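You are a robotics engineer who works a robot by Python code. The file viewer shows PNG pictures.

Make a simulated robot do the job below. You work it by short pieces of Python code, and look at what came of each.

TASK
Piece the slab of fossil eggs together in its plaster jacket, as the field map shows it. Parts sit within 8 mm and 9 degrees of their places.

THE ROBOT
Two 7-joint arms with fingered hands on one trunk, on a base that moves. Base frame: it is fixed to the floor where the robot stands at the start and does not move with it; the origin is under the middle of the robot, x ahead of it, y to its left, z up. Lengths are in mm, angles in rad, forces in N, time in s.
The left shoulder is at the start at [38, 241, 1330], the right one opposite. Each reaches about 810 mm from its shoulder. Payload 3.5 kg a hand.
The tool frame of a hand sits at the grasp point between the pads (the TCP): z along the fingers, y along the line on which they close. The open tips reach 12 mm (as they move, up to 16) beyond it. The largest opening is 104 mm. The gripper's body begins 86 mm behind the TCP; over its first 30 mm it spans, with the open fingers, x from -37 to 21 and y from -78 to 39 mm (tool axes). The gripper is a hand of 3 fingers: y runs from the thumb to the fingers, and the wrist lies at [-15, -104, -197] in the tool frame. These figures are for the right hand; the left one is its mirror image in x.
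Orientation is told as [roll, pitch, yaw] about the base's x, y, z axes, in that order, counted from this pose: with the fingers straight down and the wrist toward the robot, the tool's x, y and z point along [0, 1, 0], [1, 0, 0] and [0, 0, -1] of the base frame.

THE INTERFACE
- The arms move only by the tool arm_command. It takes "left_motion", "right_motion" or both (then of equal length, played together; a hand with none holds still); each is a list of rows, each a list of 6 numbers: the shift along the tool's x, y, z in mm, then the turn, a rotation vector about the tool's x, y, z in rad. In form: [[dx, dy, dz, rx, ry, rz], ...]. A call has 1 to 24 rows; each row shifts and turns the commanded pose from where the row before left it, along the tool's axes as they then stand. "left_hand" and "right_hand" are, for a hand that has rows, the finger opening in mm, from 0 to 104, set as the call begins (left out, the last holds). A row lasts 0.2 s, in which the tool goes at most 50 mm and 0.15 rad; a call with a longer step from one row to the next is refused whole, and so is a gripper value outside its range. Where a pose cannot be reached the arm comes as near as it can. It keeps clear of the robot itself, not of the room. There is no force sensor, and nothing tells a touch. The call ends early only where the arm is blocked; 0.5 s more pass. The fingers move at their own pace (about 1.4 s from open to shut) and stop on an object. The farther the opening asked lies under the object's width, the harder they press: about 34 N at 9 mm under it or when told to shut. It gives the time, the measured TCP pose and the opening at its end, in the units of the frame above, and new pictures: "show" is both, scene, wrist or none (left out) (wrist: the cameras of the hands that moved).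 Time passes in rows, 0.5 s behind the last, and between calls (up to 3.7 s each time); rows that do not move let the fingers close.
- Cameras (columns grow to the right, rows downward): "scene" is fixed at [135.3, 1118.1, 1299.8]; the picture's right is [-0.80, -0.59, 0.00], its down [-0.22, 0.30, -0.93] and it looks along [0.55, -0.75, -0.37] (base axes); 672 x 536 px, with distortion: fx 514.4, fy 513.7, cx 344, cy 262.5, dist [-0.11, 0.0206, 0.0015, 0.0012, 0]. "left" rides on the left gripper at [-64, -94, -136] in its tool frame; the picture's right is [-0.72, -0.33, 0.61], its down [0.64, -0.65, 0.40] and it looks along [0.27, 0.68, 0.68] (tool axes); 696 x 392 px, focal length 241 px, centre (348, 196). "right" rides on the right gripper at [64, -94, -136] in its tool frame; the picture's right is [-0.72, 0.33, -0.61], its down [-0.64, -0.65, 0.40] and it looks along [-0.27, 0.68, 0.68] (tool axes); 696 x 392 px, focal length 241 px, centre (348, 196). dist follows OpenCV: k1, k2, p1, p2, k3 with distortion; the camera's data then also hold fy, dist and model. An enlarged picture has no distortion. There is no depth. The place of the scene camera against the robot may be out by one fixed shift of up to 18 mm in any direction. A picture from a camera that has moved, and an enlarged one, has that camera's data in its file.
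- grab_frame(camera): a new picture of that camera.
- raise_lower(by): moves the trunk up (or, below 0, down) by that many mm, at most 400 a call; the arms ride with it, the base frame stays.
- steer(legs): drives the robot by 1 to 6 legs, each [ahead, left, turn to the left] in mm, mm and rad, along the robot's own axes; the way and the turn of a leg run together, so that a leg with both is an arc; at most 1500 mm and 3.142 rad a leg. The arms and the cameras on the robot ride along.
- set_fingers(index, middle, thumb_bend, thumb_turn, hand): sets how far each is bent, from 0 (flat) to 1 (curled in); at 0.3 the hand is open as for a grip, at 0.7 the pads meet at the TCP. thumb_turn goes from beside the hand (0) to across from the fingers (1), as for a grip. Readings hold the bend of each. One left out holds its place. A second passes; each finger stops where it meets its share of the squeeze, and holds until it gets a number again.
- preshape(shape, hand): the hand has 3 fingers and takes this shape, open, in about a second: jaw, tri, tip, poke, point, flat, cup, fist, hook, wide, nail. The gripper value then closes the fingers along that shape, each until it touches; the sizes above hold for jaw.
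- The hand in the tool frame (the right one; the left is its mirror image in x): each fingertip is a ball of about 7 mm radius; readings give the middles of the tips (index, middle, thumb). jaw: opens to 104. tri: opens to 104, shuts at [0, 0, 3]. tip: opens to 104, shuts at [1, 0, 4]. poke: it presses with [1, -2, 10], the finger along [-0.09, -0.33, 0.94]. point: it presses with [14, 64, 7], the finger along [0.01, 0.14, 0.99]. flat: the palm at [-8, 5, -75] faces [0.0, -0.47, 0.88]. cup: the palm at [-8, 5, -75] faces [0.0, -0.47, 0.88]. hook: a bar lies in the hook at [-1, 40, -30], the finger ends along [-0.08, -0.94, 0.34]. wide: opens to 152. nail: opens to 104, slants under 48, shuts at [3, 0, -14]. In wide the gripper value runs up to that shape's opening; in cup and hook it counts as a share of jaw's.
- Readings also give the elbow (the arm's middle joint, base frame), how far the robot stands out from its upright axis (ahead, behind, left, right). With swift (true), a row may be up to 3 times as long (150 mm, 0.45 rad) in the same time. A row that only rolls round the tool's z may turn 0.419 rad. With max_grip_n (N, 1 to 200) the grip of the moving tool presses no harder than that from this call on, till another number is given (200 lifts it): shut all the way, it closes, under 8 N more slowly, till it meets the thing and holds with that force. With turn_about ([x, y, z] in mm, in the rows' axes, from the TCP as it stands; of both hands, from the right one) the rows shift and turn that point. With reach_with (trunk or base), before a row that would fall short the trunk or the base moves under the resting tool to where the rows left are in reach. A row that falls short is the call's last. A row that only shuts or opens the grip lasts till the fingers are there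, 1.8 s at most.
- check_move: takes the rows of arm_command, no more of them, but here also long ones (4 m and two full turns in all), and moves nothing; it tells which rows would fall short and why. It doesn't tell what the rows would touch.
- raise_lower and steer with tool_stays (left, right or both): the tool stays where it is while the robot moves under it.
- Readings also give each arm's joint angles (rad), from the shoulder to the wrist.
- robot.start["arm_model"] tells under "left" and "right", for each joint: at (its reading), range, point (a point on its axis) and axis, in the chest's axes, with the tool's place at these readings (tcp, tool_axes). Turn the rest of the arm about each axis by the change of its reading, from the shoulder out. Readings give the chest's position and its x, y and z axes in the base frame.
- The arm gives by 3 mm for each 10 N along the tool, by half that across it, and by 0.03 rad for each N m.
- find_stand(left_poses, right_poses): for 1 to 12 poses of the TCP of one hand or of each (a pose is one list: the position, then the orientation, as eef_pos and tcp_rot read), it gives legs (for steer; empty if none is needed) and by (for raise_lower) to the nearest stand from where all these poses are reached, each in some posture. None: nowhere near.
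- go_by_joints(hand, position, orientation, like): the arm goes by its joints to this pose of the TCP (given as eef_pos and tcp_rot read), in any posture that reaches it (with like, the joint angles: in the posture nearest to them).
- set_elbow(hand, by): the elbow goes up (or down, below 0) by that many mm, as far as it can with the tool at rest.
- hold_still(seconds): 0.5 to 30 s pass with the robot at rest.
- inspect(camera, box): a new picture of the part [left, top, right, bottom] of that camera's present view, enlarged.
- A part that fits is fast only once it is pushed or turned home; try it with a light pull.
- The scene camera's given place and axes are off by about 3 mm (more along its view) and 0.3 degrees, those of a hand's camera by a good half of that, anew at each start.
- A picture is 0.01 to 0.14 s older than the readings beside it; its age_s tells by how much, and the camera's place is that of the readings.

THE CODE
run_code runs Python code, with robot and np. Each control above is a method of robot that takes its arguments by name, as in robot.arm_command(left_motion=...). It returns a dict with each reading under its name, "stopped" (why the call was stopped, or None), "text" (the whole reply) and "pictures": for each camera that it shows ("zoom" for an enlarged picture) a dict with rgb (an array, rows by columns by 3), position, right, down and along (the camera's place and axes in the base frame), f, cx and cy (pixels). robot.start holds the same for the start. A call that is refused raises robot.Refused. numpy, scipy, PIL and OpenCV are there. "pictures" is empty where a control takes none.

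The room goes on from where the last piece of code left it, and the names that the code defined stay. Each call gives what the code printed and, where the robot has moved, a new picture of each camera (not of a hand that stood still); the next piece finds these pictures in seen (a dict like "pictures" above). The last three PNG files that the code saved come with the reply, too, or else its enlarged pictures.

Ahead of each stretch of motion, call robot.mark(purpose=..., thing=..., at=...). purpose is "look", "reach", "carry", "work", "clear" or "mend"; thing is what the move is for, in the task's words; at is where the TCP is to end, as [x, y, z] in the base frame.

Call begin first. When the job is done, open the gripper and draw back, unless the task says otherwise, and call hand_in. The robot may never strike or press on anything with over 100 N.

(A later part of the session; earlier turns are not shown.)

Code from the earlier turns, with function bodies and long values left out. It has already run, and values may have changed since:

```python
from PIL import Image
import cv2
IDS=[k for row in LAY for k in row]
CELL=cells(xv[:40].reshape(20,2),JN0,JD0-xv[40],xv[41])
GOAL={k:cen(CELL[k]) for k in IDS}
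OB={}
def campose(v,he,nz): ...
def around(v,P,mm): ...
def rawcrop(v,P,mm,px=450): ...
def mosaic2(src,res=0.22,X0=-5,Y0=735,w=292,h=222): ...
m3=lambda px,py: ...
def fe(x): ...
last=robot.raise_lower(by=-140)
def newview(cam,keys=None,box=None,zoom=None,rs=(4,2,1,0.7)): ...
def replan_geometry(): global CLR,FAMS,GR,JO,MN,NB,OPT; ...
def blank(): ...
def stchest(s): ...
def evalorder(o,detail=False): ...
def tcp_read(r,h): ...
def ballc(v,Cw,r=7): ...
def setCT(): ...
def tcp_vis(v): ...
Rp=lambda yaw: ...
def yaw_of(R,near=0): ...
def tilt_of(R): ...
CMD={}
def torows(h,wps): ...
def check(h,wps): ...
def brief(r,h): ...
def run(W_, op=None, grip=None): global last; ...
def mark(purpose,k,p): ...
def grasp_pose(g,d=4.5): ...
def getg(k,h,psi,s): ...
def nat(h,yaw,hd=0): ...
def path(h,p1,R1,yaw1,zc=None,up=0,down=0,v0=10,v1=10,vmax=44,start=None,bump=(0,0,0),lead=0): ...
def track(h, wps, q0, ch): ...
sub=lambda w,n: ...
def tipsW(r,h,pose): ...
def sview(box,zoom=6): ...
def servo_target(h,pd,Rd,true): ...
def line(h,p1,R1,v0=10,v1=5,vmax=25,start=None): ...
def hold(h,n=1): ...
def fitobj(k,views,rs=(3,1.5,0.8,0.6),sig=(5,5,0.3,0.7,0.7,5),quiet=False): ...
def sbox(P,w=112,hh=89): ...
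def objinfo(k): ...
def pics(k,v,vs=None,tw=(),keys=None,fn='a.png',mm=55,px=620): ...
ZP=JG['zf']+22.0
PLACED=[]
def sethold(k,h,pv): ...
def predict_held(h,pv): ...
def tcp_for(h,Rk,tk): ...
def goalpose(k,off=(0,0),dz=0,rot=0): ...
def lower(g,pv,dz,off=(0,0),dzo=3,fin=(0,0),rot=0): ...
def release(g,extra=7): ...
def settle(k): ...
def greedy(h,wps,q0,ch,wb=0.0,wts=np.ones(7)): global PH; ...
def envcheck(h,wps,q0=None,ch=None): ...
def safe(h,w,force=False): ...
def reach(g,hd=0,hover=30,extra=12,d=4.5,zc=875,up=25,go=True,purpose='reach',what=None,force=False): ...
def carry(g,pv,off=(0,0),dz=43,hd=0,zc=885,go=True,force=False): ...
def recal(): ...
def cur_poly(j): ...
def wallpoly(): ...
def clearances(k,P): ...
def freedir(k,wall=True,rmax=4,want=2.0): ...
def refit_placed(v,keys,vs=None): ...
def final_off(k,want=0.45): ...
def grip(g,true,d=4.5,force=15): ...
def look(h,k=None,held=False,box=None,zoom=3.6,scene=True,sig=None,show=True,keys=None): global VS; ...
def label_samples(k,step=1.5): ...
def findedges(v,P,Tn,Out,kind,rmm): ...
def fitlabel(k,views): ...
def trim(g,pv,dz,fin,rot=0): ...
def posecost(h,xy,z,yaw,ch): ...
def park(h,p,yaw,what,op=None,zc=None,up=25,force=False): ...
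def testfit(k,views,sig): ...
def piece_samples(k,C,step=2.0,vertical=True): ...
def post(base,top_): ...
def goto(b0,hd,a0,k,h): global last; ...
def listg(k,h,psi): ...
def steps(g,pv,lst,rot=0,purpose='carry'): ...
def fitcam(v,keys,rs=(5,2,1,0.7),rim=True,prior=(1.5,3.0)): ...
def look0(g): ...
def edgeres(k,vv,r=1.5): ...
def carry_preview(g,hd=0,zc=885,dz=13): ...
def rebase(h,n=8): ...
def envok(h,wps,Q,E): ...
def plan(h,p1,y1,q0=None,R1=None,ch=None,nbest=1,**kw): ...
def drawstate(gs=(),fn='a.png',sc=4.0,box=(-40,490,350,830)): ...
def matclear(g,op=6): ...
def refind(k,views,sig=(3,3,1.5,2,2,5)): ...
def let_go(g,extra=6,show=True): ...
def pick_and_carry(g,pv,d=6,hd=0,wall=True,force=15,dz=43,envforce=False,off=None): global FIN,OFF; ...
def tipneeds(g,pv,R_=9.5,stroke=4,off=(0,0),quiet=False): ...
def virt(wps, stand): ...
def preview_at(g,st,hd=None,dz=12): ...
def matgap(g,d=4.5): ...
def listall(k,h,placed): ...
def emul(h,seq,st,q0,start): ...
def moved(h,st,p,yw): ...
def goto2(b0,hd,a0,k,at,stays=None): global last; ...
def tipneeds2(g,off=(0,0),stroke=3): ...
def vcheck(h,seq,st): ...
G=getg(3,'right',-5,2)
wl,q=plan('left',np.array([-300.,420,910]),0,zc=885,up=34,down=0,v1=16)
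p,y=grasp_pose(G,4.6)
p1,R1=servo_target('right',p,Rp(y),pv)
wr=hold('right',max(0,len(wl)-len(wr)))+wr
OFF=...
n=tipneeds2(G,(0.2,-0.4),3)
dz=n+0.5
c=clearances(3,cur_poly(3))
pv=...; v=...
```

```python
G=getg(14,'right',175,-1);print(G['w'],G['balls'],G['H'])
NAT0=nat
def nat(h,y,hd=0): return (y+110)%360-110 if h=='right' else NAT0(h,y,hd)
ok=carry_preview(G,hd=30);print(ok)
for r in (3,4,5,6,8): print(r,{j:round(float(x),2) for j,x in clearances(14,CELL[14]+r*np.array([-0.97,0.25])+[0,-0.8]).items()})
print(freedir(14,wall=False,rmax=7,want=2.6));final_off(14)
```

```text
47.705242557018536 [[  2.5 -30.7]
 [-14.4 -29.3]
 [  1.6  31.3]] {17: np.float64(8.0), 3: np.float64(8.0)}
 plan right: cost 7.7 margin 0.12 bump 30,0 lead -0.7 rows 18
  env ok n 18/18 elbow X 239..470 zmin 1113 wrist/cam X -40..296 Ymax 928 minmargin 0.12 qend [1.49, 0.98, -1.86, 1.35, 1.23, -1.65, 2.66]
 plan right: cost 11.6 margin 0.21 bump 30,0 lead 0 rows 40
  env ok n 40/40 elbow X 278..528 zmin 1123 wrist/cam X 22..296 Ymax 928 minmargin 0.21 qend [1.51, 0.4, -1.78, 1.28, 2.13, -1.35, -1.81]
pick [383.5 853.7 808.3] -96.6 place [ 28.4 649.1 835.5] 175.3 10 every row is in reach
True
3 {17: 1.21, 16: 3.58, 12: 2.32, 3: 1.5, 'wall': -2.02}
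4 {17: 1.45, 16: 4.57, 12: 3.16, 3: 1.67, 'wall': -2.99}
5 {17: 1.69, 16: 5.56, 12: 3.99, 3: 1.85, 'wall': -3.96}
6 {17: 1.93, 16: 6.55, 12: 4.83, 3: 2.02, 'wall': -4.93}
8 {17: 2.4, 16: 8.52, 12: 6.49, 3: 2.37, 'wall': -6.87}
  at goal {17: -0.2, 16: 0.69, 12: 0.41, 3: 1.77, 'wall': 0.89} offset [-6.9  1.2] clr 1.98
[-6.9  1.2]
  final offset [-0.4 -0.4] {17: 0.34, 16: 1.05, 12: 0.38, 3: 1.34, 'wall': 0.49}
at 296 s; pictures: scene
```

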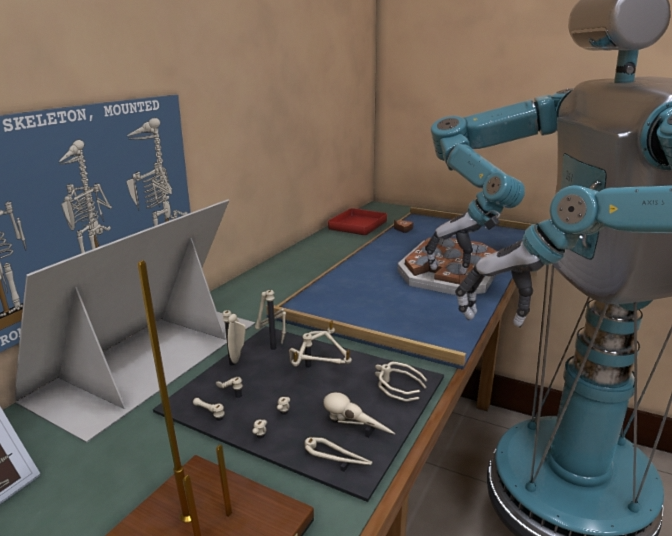

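```python
if reach(G,hd=30,extra=11,up=30): v,pv=look0(G);pics(14,v,None,tipsW(last,'right',pv),px=600);p,y=grasp_pose(G);print(tipsW(last,'right',(p,Rp(y))))
```

```text
plan right: cost 7.4 margin 0.12 bump 30,0 lead -0.7 rows 17
  env ok n 17/17 elbow X 239..471 zmin 1113 wrist/cam X -40..296 Ymax 928 minmargin 0.12 qend [1.55, 1.02, -1.85, 1.41, 1.24, -1.72, 2.65]
t 300.4 right read [380.4 852.2 839.7] yaw -96.2 tilt [0. 0.] cmd [383.5 853.7 838.3] -96.6 open 58.1 tips [[6.0, 36.4, 3.5], [-11.0, 36.8, 4.2], [-0.4, -36.3, 3.1]] q [1.6, 1.01, -1.93, 1.42, 1.27, -1.69, 2.66] elbow [ 458.3  674.7 1159.5] chest z 1191.4 stopped None
right corr [-1.9  1.3 -0.6  1.2  0.9 -0.4] 81 0.059
  tcp [381.15, 854.02, 838.68] yaw -96.22 tilt [0.1 0. ] vis-read [ 0.8  1.8 -1. ] vis-cmd [-2.3  0.3  0.3]
  fit 14: d [0.04, -0.06, -0.03, -0.02, 0.02, 0.08] sd [0.08, 0.07, 0.1, 0.1, 0.09, 0.27] n [(166, 200)] med 0.07
   label 14 [0.02, -0.5] 44 0.05
[[420.4 855.4 804.8]
 [418.8 838.5 804.1]
 [347.4 857.3 805.2]]
at 300 s; pictures: scene, right, a.png
```

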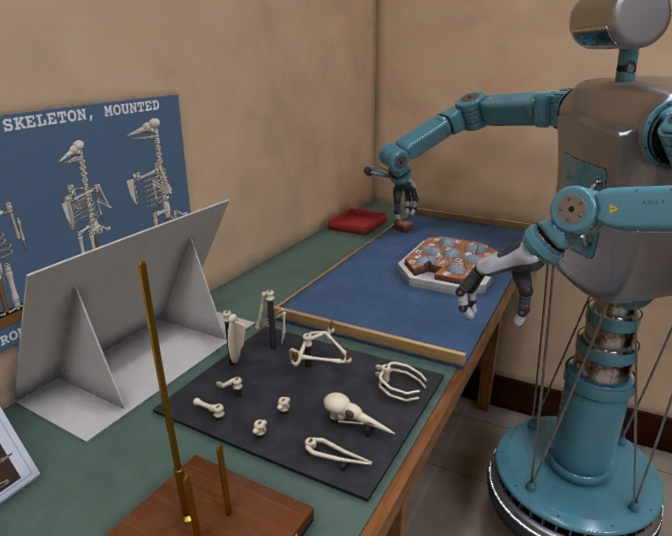

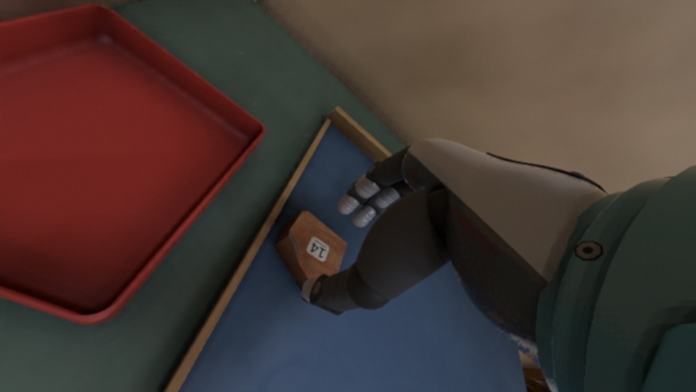

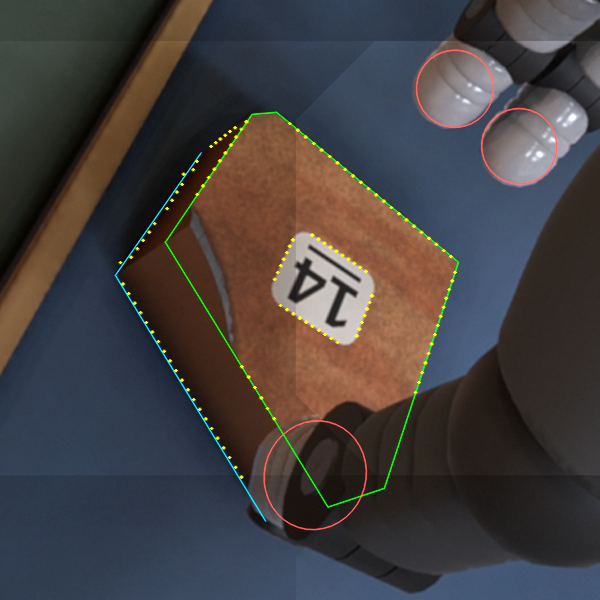

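```python
h,k='right',14;grip(G,pv,4.6,15)
# no other landmark is in view here: the camera's offset from the hover picture is carried over
off_=np.array([0.3,1.7,-1.0]);v=newview(h,keys=[j for j in IDS if j!=k],box=[0,0,481,392],zoom=3.6);pv=tcp_vis(v);print(pv[0]-tcp_read(last,h)[0])
refind(k,[v],sig=(4,4,1.5,1,1,5));sethold(k,h,pv);R,t=OB[k];tw=tipsW(last,h,pv);loc=(tw-t)@R;print(np.round(loc,1).tolist());pics(k,v,sview(sbox(t-[0,0,5])),tw,px=500)
tipneeds2(G,(0,-0.6),3)
```

```text
t 301.3 right read [383.9 852.3 810. ] yaw -96.2 tilt [0. 0.] cmd [385.8 853.3 807.9] -96.9 open 58.1 tips [[6.0, 36.4, 3.5], [-11.0, 36.8, 4.2], [-0.4, -36.3, 3.1]] q [1.53, 0.98, -1.93, 1.35, 1.25, -1.62, 2.66] elbow [ 453.9  676.5 1144.8] chest z 1191.4 stopped None
t 303.1 right read [383.7 852.3 810. ] yaw -96.2 tilt [0.1 0. ] cmd [385.8 853.3 807.9] -96.9 open 39.8 tips [[6.3, 26.1, 4.4], [-11.2, 28.0, 3.1], [-0.8, -29.2, 3.1]] q [1.53, 0.98, -1.93, 1.35, 1.25, -1.62, 2.66] elbow [ 453.9  676.5 1144.8] chest z 1191.4 stopped None
right corr [0. 0. 0. 0. 0. 0.] 0 0
[ 1.7  1.6 -0.2]
  refind 14: pos [384.65, 852.04, 808.85] rot 92.29 tilt [-0.2, 0.41] to goal [355.3, 203.47, -14.13] n 125 sd [0.33, 0.23, 0.49, 0.41, 0.49, 0.48] med 0.09
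[[4.2, -27.6, -3.5], [-13.4, -26.9, -2.3], [5.3, 28.2, -2.0]]
  tip needs [ 0.  -0.6] [{3: 11.5}, {3: 10.3}, {17: 15.0}]
at 303 s; pictures: scene, right, a.png
```

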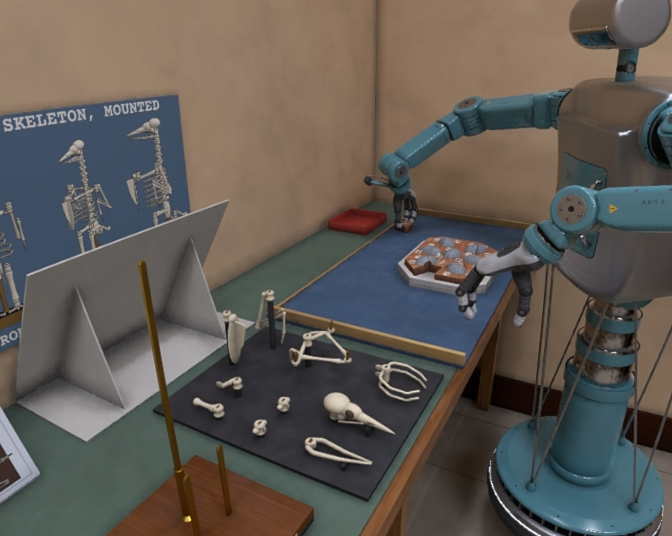

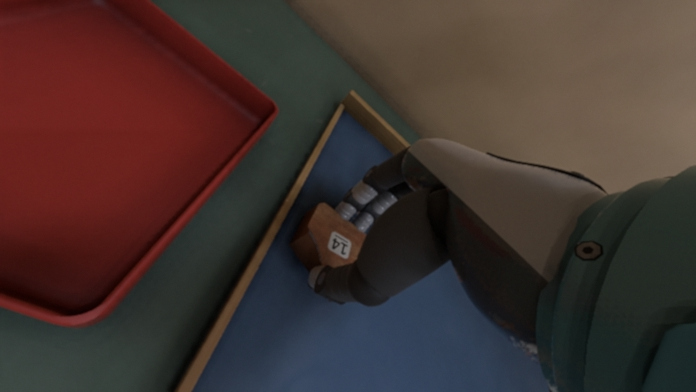

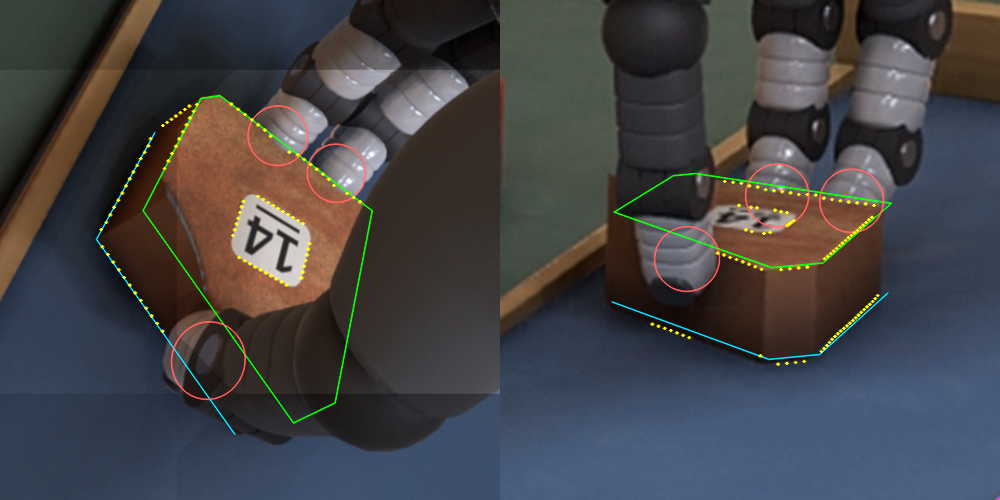

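```python
OFF=np.array([-7,1.1]);sh=np.array([-1.0,0,-0.8]);pv=(pv[0]+sh,pv[1]);OB[14]=(OB[14][0],OB[14][1]+sh)
if carry(G,pv,off=OFF,hd=30): v,pv=look('right',14,held=True,keys=PLACED+[14],sig=(1.5,1.5,1.0,2,2,5));sethold(14,'right',pv)
refit_placed(v,[17,3,16,12],VS);R,t=OB[14];print(np.round((tipsW(last,'right',pv)-t)@R,1).tolist())
for o in ((-7,1.1),(-3.5,0.2),(-0.1,-0.6)): tipneeds2(G,o,2);print({j:round(float(x),2) for j,x in clearances(14,CELL[14]+o).items()})
```

```text
plan right: cost 11.3 margin 0.25 bump 0,-60 lead 0 rows 39
  env ok n 39/39 elbow X 284..576 zmin 1147 wrist/cam X 24..337 Ymax 928 minmargin 0.25 qend [1.59, 0.42, -1.81, 1.35, 2.2, -1.31, -1.72]
t 311.6 right read [ 24.5 644.  867.8] yaw 171.9 tilt [0.5 0.4] cmd [ 25.1 648.4 866.2] 171.6 open 39.5 tips [[6.3, 26.1, 4.4], [-11.4, 26.6, 4.2], [0.1, -28.1, 3.0]] q [1.6, 0.42, -1.82, 1.36, 2.2, -1.3, -1.72] elbow [ 283.1  696.7 1152.9] chest z 1191.4 stopped None
right corr [-1.2  2.2 -0.7  1.7 -0.4 -1.3] 793 0.096
  tcp [23.78, 644.87, 866.72] yaw 171.89 tilt [0.6 0.4] vis-read [-0.7  0.9 -1.1] vis-cmd [-1.4 -3.5  0.6]
  fit 14: d [0.37, 0.94, 0.58, -0.18, -0.09, 0.13] sd [0.07, 0.07, 0.08, 0.33, 0.28, 0.42] n [(102, 211), (103, 225)] med 0.05
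   14: pos [22.36, 646.64, 866.31] rot 0.46 tilt [-0.12, -0.07]
   tips under top [-4.2 -4.1 -2.4]  to goal [-7.0, -1.93, 43.33]
   17: off nominal [-0.35, -0.71] rot -0.50 moved [-0.05, -0.05, -0.15] sd [0.06, 0.06, 0.15] n 172 med 0.06
   3: off nominal [0.12, -1.29] rot 0.16 moved [-0.17, -0.04, -0.09] sd [0.18, 0.09, 0.32] n 123 med 0.02
   16: off nominal [0.16, -0.1] rot 0.08 moved [-0.04, -0.12, 0.53] sd [0.1, 0.09, 0.47] n 100 med 0.04
   12: off nominal [0.4, 0.51] rot 0.61 moved [0.0, -0.14, 0.47] sd [0.09, 0.1, 0.3] n 85 med 0.04
[[3.8, -28.5, -4.2], [-13.8, -26.4, -4.1], [5.7, 26.0, -2.4]]
  tip needs [-7.   1.1] [{3: 12.2}, {3: 12.1, 'rim': -4.6}, {17: 12.4}]
{17: 2.03, 16: 7.87, 12: 6.03, 3: 2.4, 'wall': -6.11}
  tip needs [-3.5  0.2] [{3: 12.2}, {3: 12.1}, {17: 12.4}]
{17: 1.16, 16: 4.31, 12: 3.0, 3: 1.78, 'wall': -2.61}
  tip needs [-0.1 -0.6] [{3: 12.2}, {3: 12.1}, {17: 16.6}]
{17: 0.26, 16: 0.85, 12: 0.12, 3: 1.26, 'wall': 0.79}
at 312 s; pictures: scene, right, a.png
```

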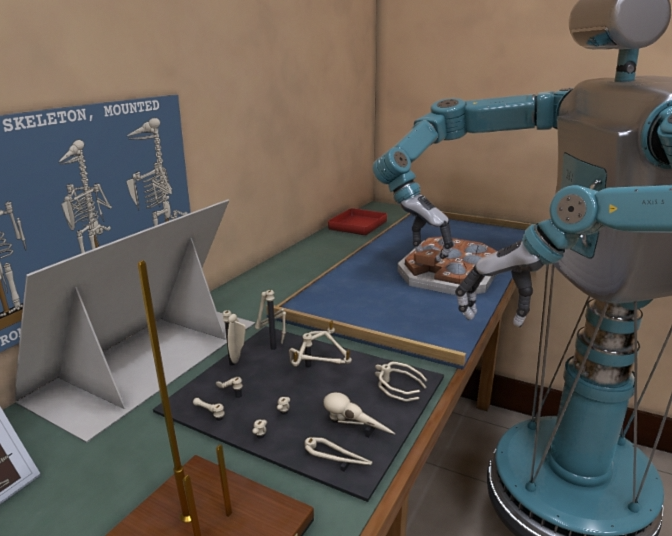

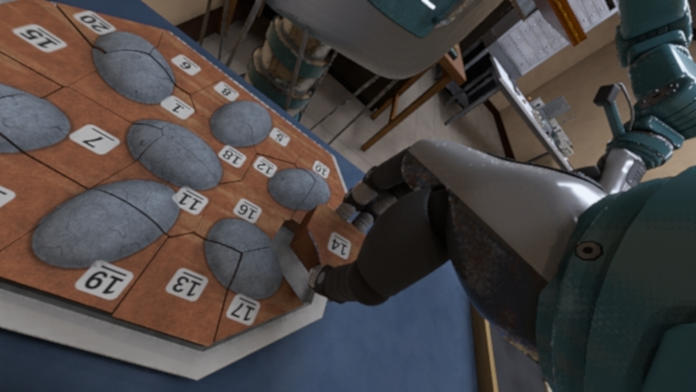

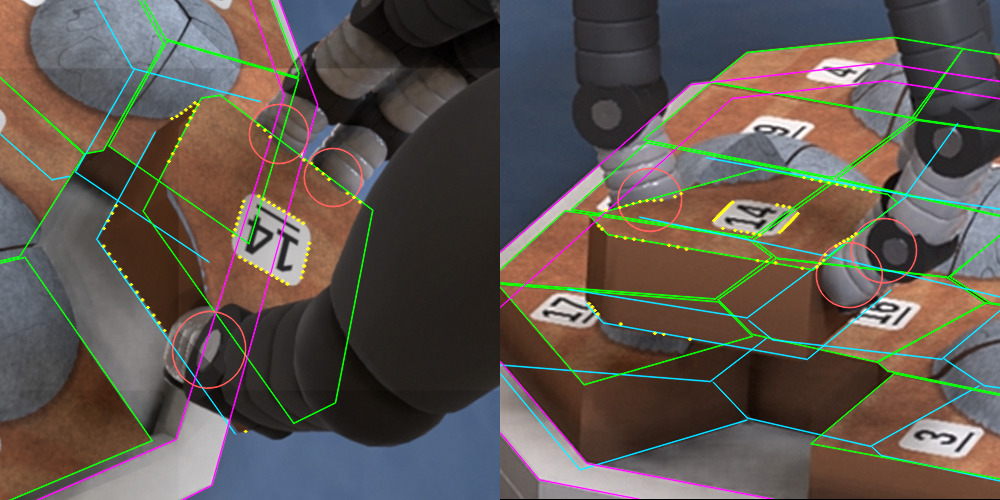

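```python
steps(G,pv,[((-7,1.2),17.5)])
v,pv=look('right',14,held=True,keys=PLACED+[14],sig=(1,1,0.5,1.5,1.5,4));sethold(14,'right',pv)
print({j:round(float(x),2) for j,x in clearances(14,cur_poly(14)).items()});tipneeds2(G,(-0.1,-0.7),2);tipneeds2(G,(-0.1,-0.7),0)
```

```text
t 312.9 right read [ 24.5 647.4 841.9] yaw 171.6 tilt [0.4 0.3] cmd [ 25.1 651.5 840.3] 171.1 open 39.5 tips [[6.3, 26.1, 4.4], [-11.4, 26.6, 4.2], [0.1, -28.1, 3.0]] q [1.57, 0.4, -1.86, 1.31, 2.2, -1.27, -1.76] elbow [ 279.   690.7 1140.3] chest z 1191.0 stopped None
right corr [-2.1  2.3 -0.6  0.9 -0.4  1. ] 660 0.082
  tcp [23.47, 647.87, 841.86] yaw 171.50 tilt [0.5 0.4] vis-read [-1.   0.5 -0. ] vis-cmd [-1.7 -3.7  1.5]
  fit 14: d [-0.02, 0.02, -0.01, 0.3, -0.08, 0.21] sd [0.07, 0.08, 0.08, 0.29, 0.27, 0.39] n [(97, 200), (98, 225)] med 0.03
   14: pos [22.04, 649.67, 841.44] rot 0.29 tilt [-0.2, -0.3]
   tips under top [-4.  -3.9 -2.5]  to goal [-7.31, 1.1, 18.45]
{17: 2.07, 16: 8.13, 12: 6.26, 3: 2.41, 'wall': -6.54}
  tip needs [-0.1 -0.7] [{3: 12.0}, {3: 11.9}, {17: 17.0}]
  tip needs [-0.1 -0.7] [{3: 12.0}, {3: 11.9}, {17: 17.0}]
at 313 s; pictures: scene, right, a.png
```

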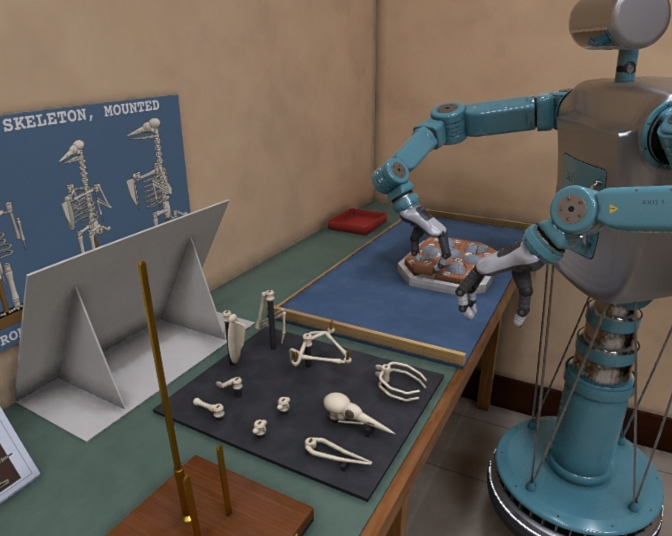

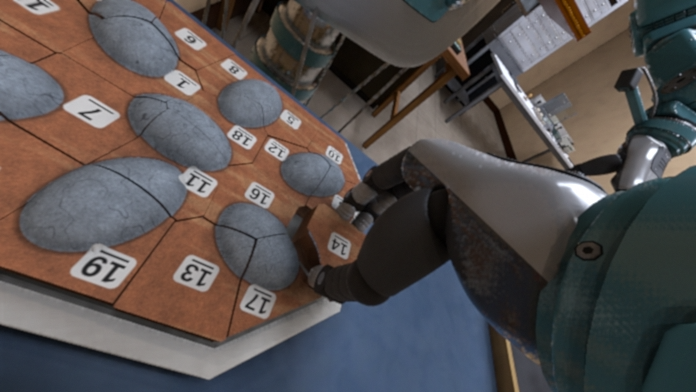

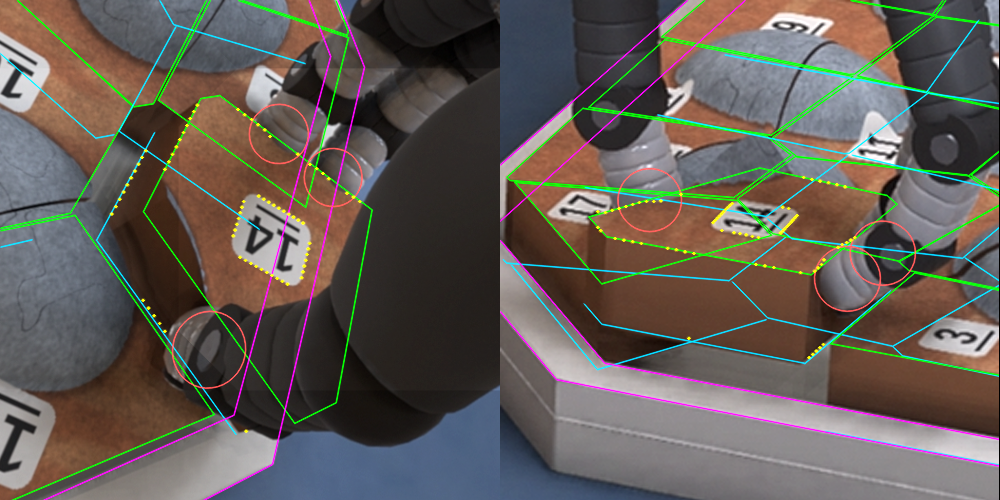

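```python
steps(G,pv,[((0.3,-1.2),16.3)])
v,pv=look('right',14,held=True,keys=PLACED+[14],sig=(1,1,0.5,1.5,1.5,4));sethold(14,'right',pv);refit_placed(v,[17,3,16,12],VS)
print({j:round(float(x),2) for j,x in clearances(14,cur_poly(14)).items()});tipneeds2(G,OB[14][1][:2]-GOAL[14],2)
```

```text
t 313.6 right read [ 31.8 644.  840.3] yaw 171.6 tilt [ 0.2 -0.1] cmd [ 32.7 649.2 838.2] 170.8 open 39.6 tips [[6.3, 26.1, 4.4], [-11.4, 26.6, 4.2], [-0.5, -29.0, 2.7]] q [1.57, 0.43, -1.86, 1.35, 2.2, -1.25, -1.76] elbow [ 288.2  692.3 1136.8] chest z 1191.0 stopped None
right corr [-1.5  2.3 -0.3 -0.4 -0.   1.2] 664 0.092
  tcp [30.8, 646.2, 839.07] yaw 171.51 tilt [0.2 0. ] vis-read [-1.   2.2 -1.2] vis-cmd [-1.9 -3.   0.9]
  fit 14: d [0.17, 0.15, 0.05, 0.01, 0.42, 0.42] sd [0.08, 0.08, 0.09, 0.31, 0.35, 0.41] n [(79, 170), (81, 199)] med 0.04
   14: pos [29.54, 648.15, 838.7] rot 0.71 tilt [0.66, -0.07]
   tips under top [-4.  -4.1 -2.2]  to goal [0.18, -0.42, 15.72]
   17: off nominal [-0.34, -0.71] rot -0.54 moved [0.01, -0.0, -0.04] sd [0.07, 0.06, 0.15] n 147 med 0.05
   3: off nominal [0.21, -1.28] rot 0.30 moved [0.09, 0.0, 0.14] sd [0.32, 0.18, 0.73] n 60 med 0.02
   16: off nominal [0.14, -0.1] rot 0.19 moved [-0.02, -0.01, 0.12] sd [0.11, 0.1, 0.54] n 58 med 0.05
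   12: off nominal [0.44, 0.5] rot 0.58 moved [0.04, -0.01, -0.04] sd [0.11, 0.12, 0.36] n 80 med 0.04
{17: -0.31, 16: 0.41, 12: 0.15, 3: 1.35, 'wall': 0.77}
  tip needs [ 0.2 -0.4] [{3: 12.0}, {3: 12.1}, {17: 16.3}]
at 314 s; pictures: scene, right, a.png
```

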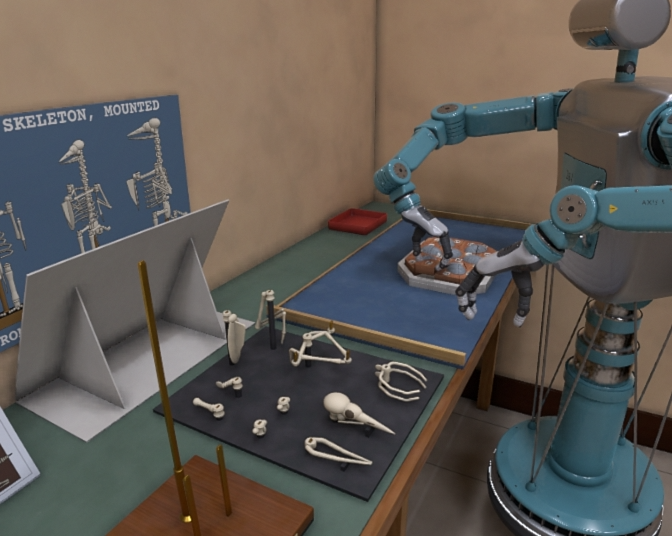

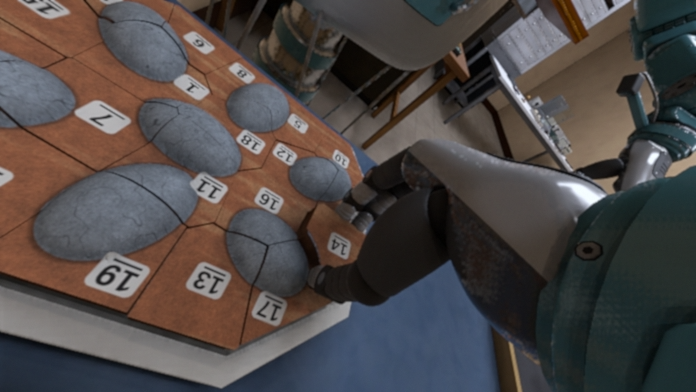

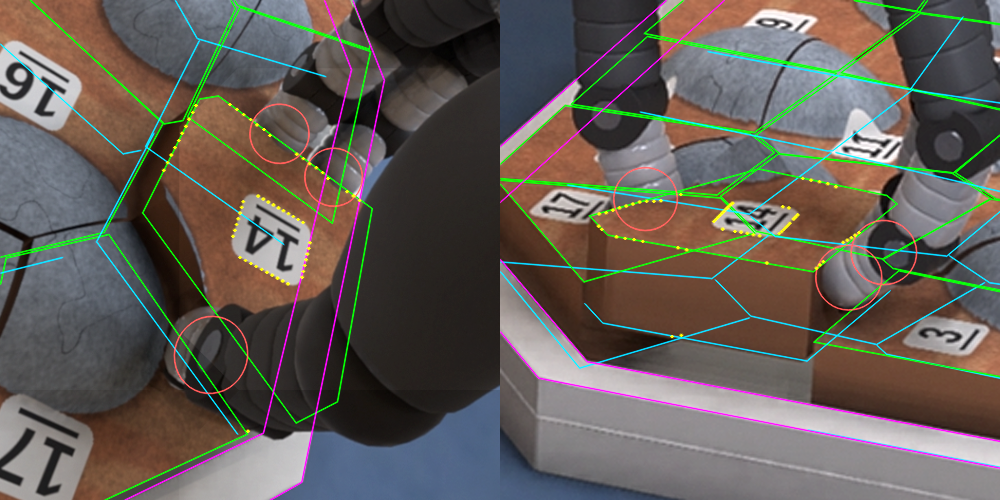

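```python
ok,v,pv=let_go(G,1.5);print(ok,len(PLACED));refit_placed(v,[17,3,16,12],VS)
```

```text
t 314.8 right read [ 32.2 645.1 839.2] yaw 171.6 tilt [ 0.2 -0.1] cmd [ 32.7 649.2 838.2] 170.8 open 48.0 tips [[5.8, 30.4, 3.7], [-10.2, 31.1, 4.5], [-0.5, -33.6, 2.5]] q [1.57, 0.43, -1.86, 1.35, 2.2, -1.26, -1.76] elbow [ 288.5  691.  1138.2] chest z 1191.0 stopped None
right corr [-2.   1.7 -1.4  0.7  0.1  0.2] 693 0.087
  tcp [30.97, 646.05, 839.4] yaw 171.50 tilt [0.2 0.1] vis-read [-1.2  1.   0.2] vis-cmd [-1.8 -3.2  1.2]
  fit 14: d [0.2, 0.08, 0.14, 0.08, -0.46, -1.24] sd [0.08, 0.08, 0.11, 0.28, 0.3, 0.33] n [(86, 141), (80, 151)] med 0.03
   14: pos [29.74, 648.22, 823.13] rot -0.53 tilt [-0.46, -0.07]
   tips under top [12.5 11.8 13.8]  to goal [0.38, -0.35, 0.14]
  refind 14: pos [29.74, 648.22, 823.13] rot -0.54 tilt [-0.46, -0.07] to goal [0.39, -0.35, 0.14] n 166 sd [0.08, 0.08, 0.11, 0.28, 0.3, 0.33] med 0.033
   14: off nominal [0.36, -0.4] rot -0.72 moved [-0.03, -0.05, -0.18] sd [0.09, 0.06, 0.32] n 166 med 0.03
True 20
   17: off nominal [-0.32, -0.64] rot -0.54 moved [0.01, 0.07, 0.01] sd [0.07, 0.06, 0.16] n 143 med 0.05
   3: off nominal [0.45, -1.27] rot 0.06 moved [0.25, 0.02, -0.24] sd [0.17, 0.09, 0.31] n 87 med 0.03
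   16: off nominal [0.15, -0.1] rot 0.31 moved [0.01, 0.0, 0.11] sd [0.11, 0.1, 0.52] n 77 med 0.04
   12: off nominal [0.46, 0.54] rot 0.53 moved [0.02, 0.04, -0.05] sd [0.11, 0.11, 0.35] n 83 med 0.05
at 315 s; pictures: scene, right, a.png
```

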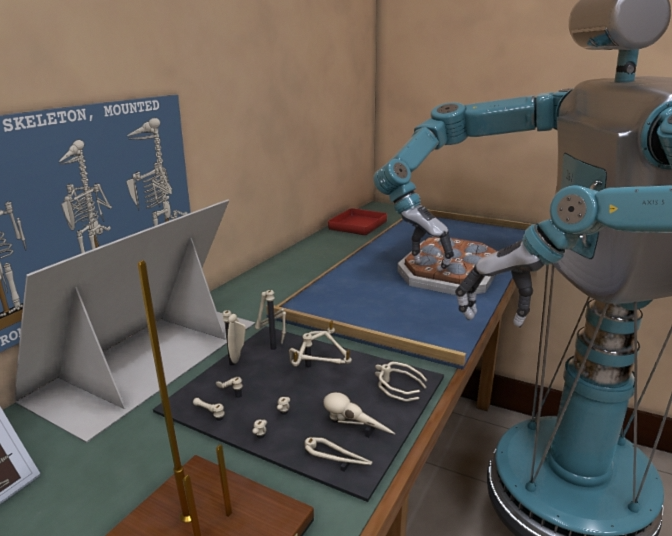

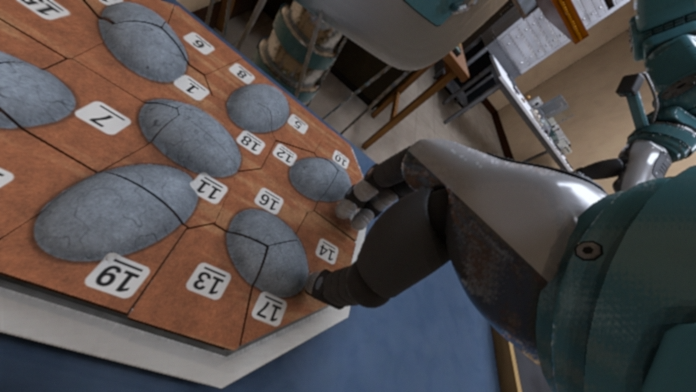

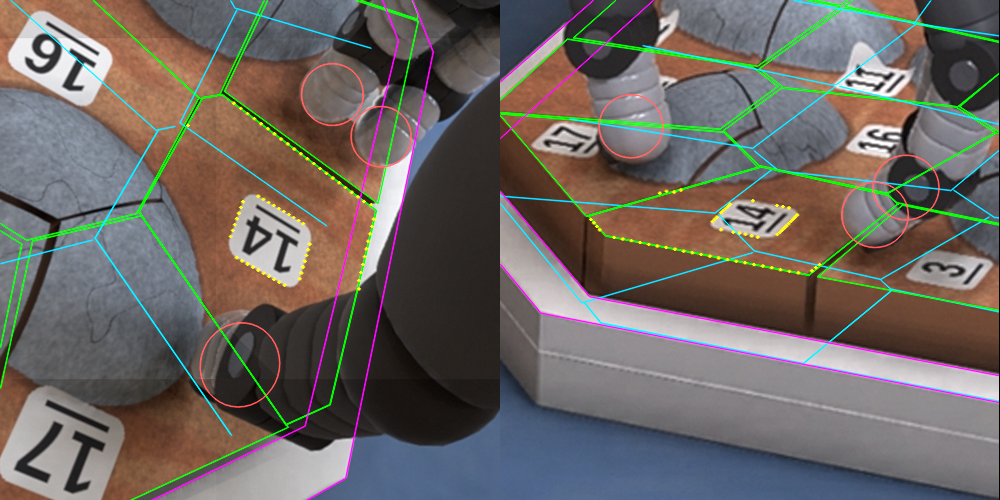

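```python
h='right';P=np.array([25.,645,950]);w=line(h,P,CMD[h][1],v0=10,v1=14,vmax=30);print(len(w))
if safe(h,w):
    mark('clear','slab of fossil eggs',P);run({h:w})
    v=newview('right',keys=IDS,box=[0,0,481,392],zoom=3.6);VS=sview([390,225,510,300])
    rows=[]
    for k in sorted(IDS):
        o=fitobj(k,[v,VS],rs=(2,1,0.6),sig=(2,2,1.5,2,2,3),quiet=True);R,t=OB[k]
        print(k,'off',np.round(t-np.r_[GOAL[k],ZP],1).tolist(),'rot %.1f tilt %.1f'%(np.degrees(np.arctan2(R[1,0],R[0,0])),np.degrees(np.arccos(min(1,R[2,2])))),'n',o[2] if o else None,'sd z %.1f'%o[1][2] if o else '')
    Image.fromarray(cv2.convertScaleAbs(cv2.resize(v['rgb'],None,fx=0.7,fy=0.7,interpolation=cv2.INTER_AREA),alpha=1.3)).save('a.png')
    Image.fromarray(VS['rgb']).save('b.png')
```

```text
6
  env ok n 6/6 elbow X 288..297 zmin 1142 wrist/cam X 26..110 Ymax 755 minmargin 0.57 qend [1.76, 0.47, -1.78, 1.46, 2.29, -1.38, -1.62]
t 316.5 right read [ 24.  640.3 951.7] yaw 171.5 tilt [ 0.2 -0.1] cmd [ 25. 645. 950.] 170.8 open 48.7 tips [[5.9, 32.5, 3.7], [-10.2, 31.1, 4.5], [-0.5, -33.6, 2.5]] q [1.77, 0.47, -1.79, 1.47, 2.3, -1.37, -1.62] elbow [ 295.6  699.2 1198.9] chest z 1190.9 stopped None
right corr [-1.2  1.2 -0.5  3.1 -0.9 -1.7] 1063 0.071
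1 off [0.1, 0.5, 0.2] rot -0.8 tilt 0.3 n 72 sd z 0.2
2 off [-0.5, 0.0, 0.1] rot -0.7 tilt 0.1 n 113 sd z 0.2
3 off [0.5, -1.2, 0.1] rot 0.4 tilt 0.7 n 202 sd z 0.1
4 off [0.5, 0.1, 0.1] rot -1.6 tilt 0.2 n 69 sd z 0.6
5 off [0.7, -0.3, 0.0] rot -0.1 tilt 0.5 n 131 sd z 0.2
6 off [-0.4, -0.7, 0.0] rot -0.5 tilt 0.7 n 124 sd z 0.1
7 off [-0.7, 0.4, 0.3] rot -0.8 tilt 0.9 n 93 sd z 0.2
8 off [0.1, -0.2, -0.5] rot 0.1 tilt 0.3 n 77 sd z 1.1
9 off [0.3, 0.6, -0.1] rot -0.6 tilt 0.5 n 109 sd z 0.2
10 off [1.3, -0.6, 0.0] rot 0.3 tilt 0.6 n 115 sd z 0.2
11 off [-0.5, -1.0, 0.1] rot -0.6 tilt 0.5 n 44 sd z 0.6
12 off [0.5, 0.6, -0.1] rot 0.4 tilt 0.6 n 78 sd z 0.6
13 off [0.2, 0.4, 0.2] rot 0.4 tilt 1.5 n 156 sd z 0.2
14 off [0.4, -0.4, 0.1] rot -0.8 tilt 0.5 n 200 sd z 0.1
15 off [-0.8, -0.1, 0.3] rot -0.5 tilt 0.4 n 180 sd z 0.2
16 off [0.1, -0.0, 0.2] rot 0.7 tilt 0.9 n 96 sd z 0.2
17 off [-0.3, -0.6, -0.0] rot -0.5 tilt 0.4 n 150 sd z 0.3
18 off [0.4, -0.4, 0.3] rot 0.2 tilt 0.6 n 84 sd z 0.3
19 off [0.6, -0.7, -0.3] rot 0.1 tilt 1.1 n 154 sd z 0.3
20 off [-0.6, -1.1, 0.4] rot -0.3 tilt 0.8 n 133 sd z 0.4
at 316 s; pictures: scene, right, a.png, b.png
```

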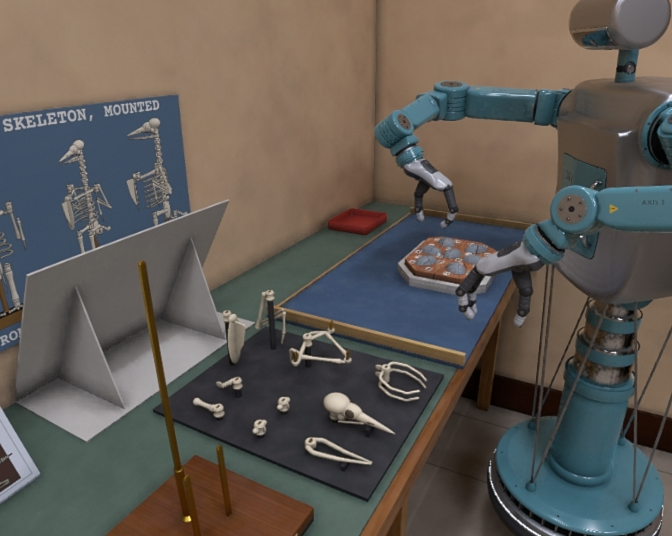

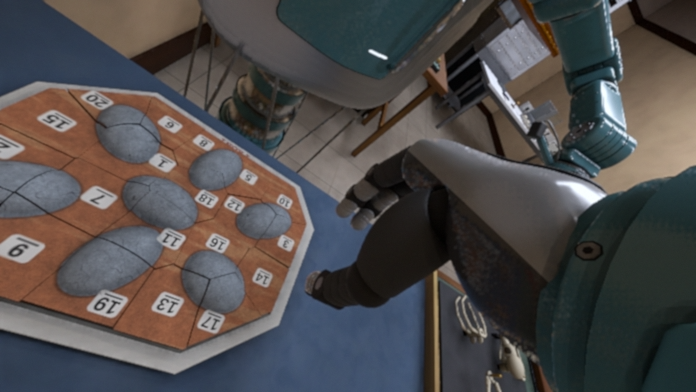

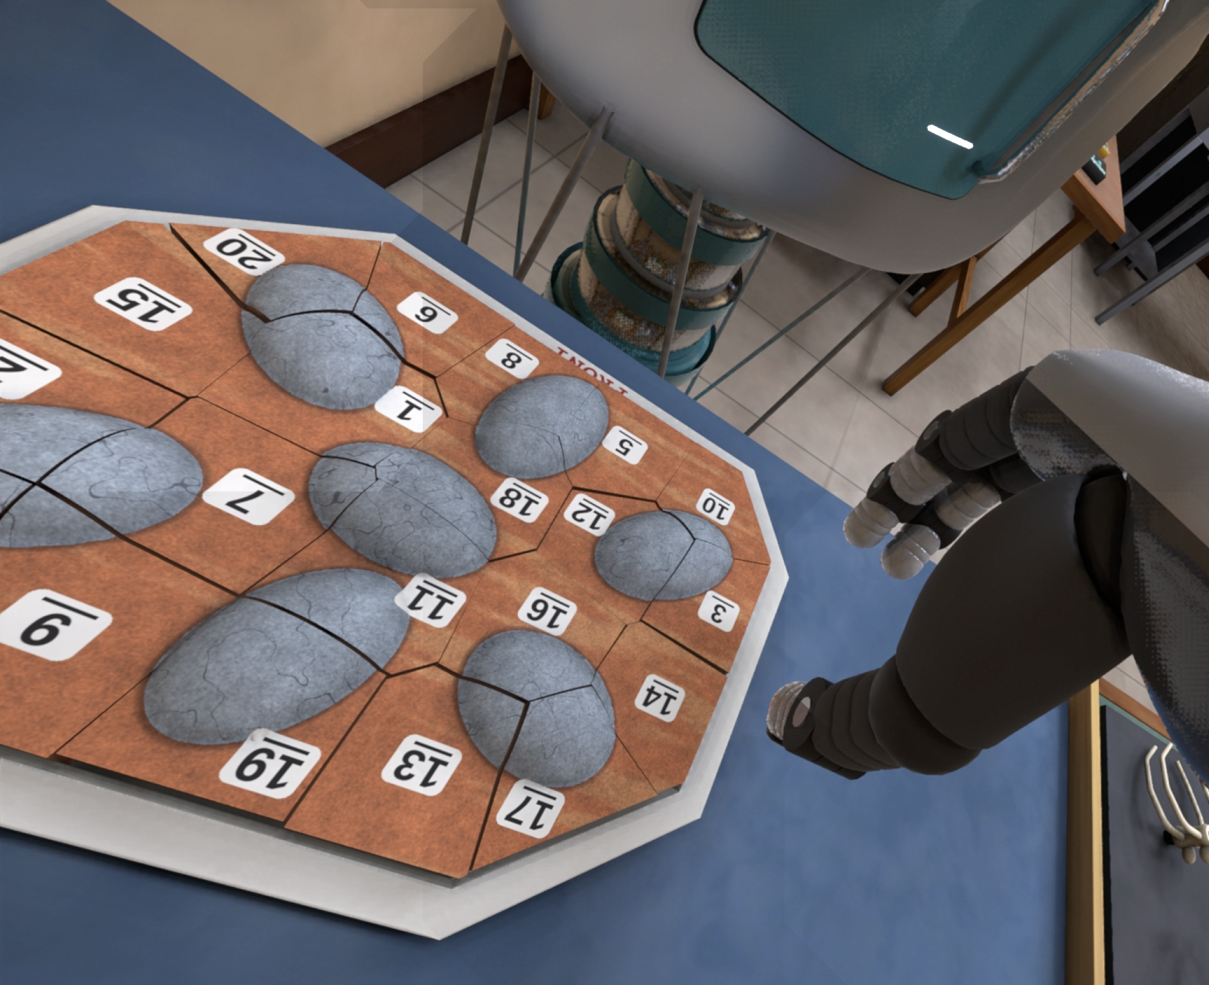

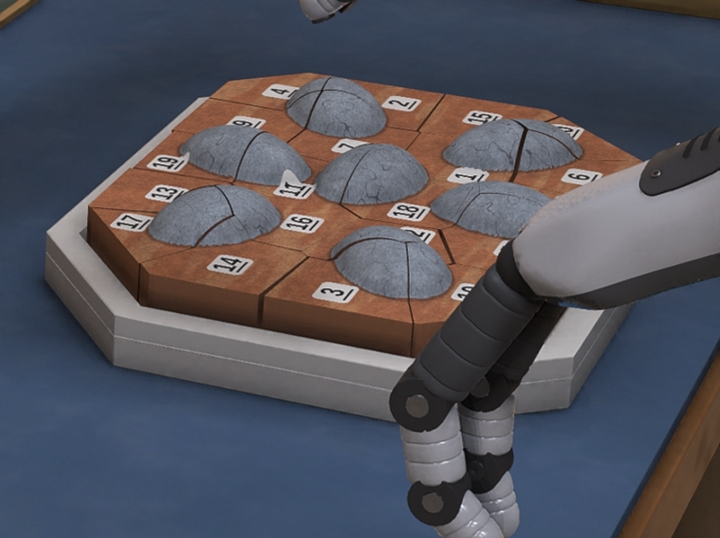

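```python
a=robot.start['pictures']['scene']['rgb'];b=robot.grab_frame(camera='scene')['pictures']['scene']['rgb']
d=np.abs(cv2.GaussianBlur(a,(3,3),0).astype(int)-cv2.GaussianBlur(b,(3,3),0).astype(int)).max(2)
Image.fromarray(np.hstack([a,b,np.repeat(np.clip(d*4,0,255).astype(np.uint8)[...,None],3,2)])).save('a.png')
```

```text
at 316 s; pictures: none, as the robot has not moved
```

View a.png

```text
The path a.png is not an absolute path, it should start with `/`. Maybe you meant /a.png?
```

```python
import os;Image.fromarray(np.hstack([a,b,np.repeat(np.clip(d*4,0,255).astype(np.uint8)[...,None],3,2)])).save('cmp.png');print(os.path.abspath('cmp.png'),a.shape,b.shape)
```

```text
/workdir/runs/start0/cmp.png (536, 672, 3) (536, 672, 3)
at 316 s; pictures: none, as the robot has not moved
```

View /workdir/runs/start0/cmp.png

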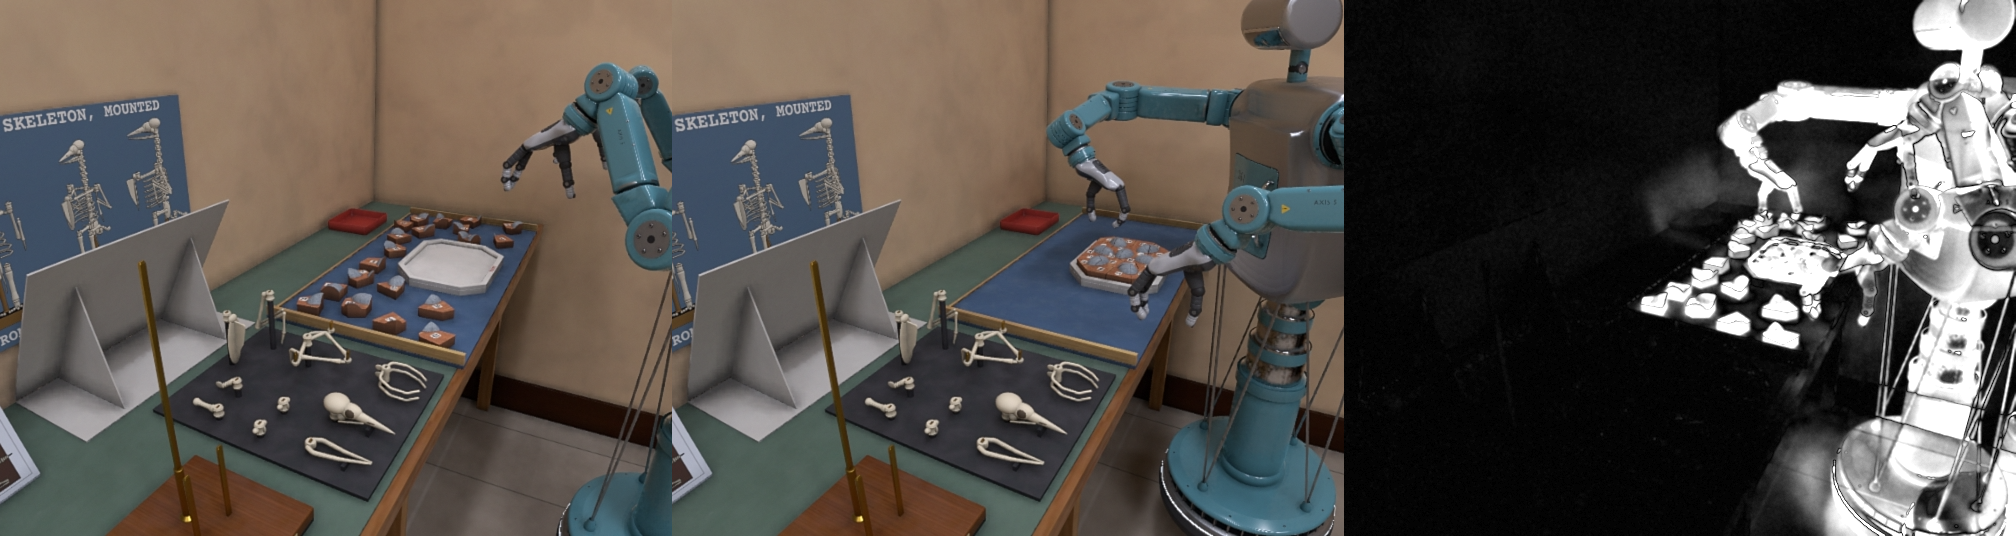

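Request:
hand_in()

```text
Handed in.
```

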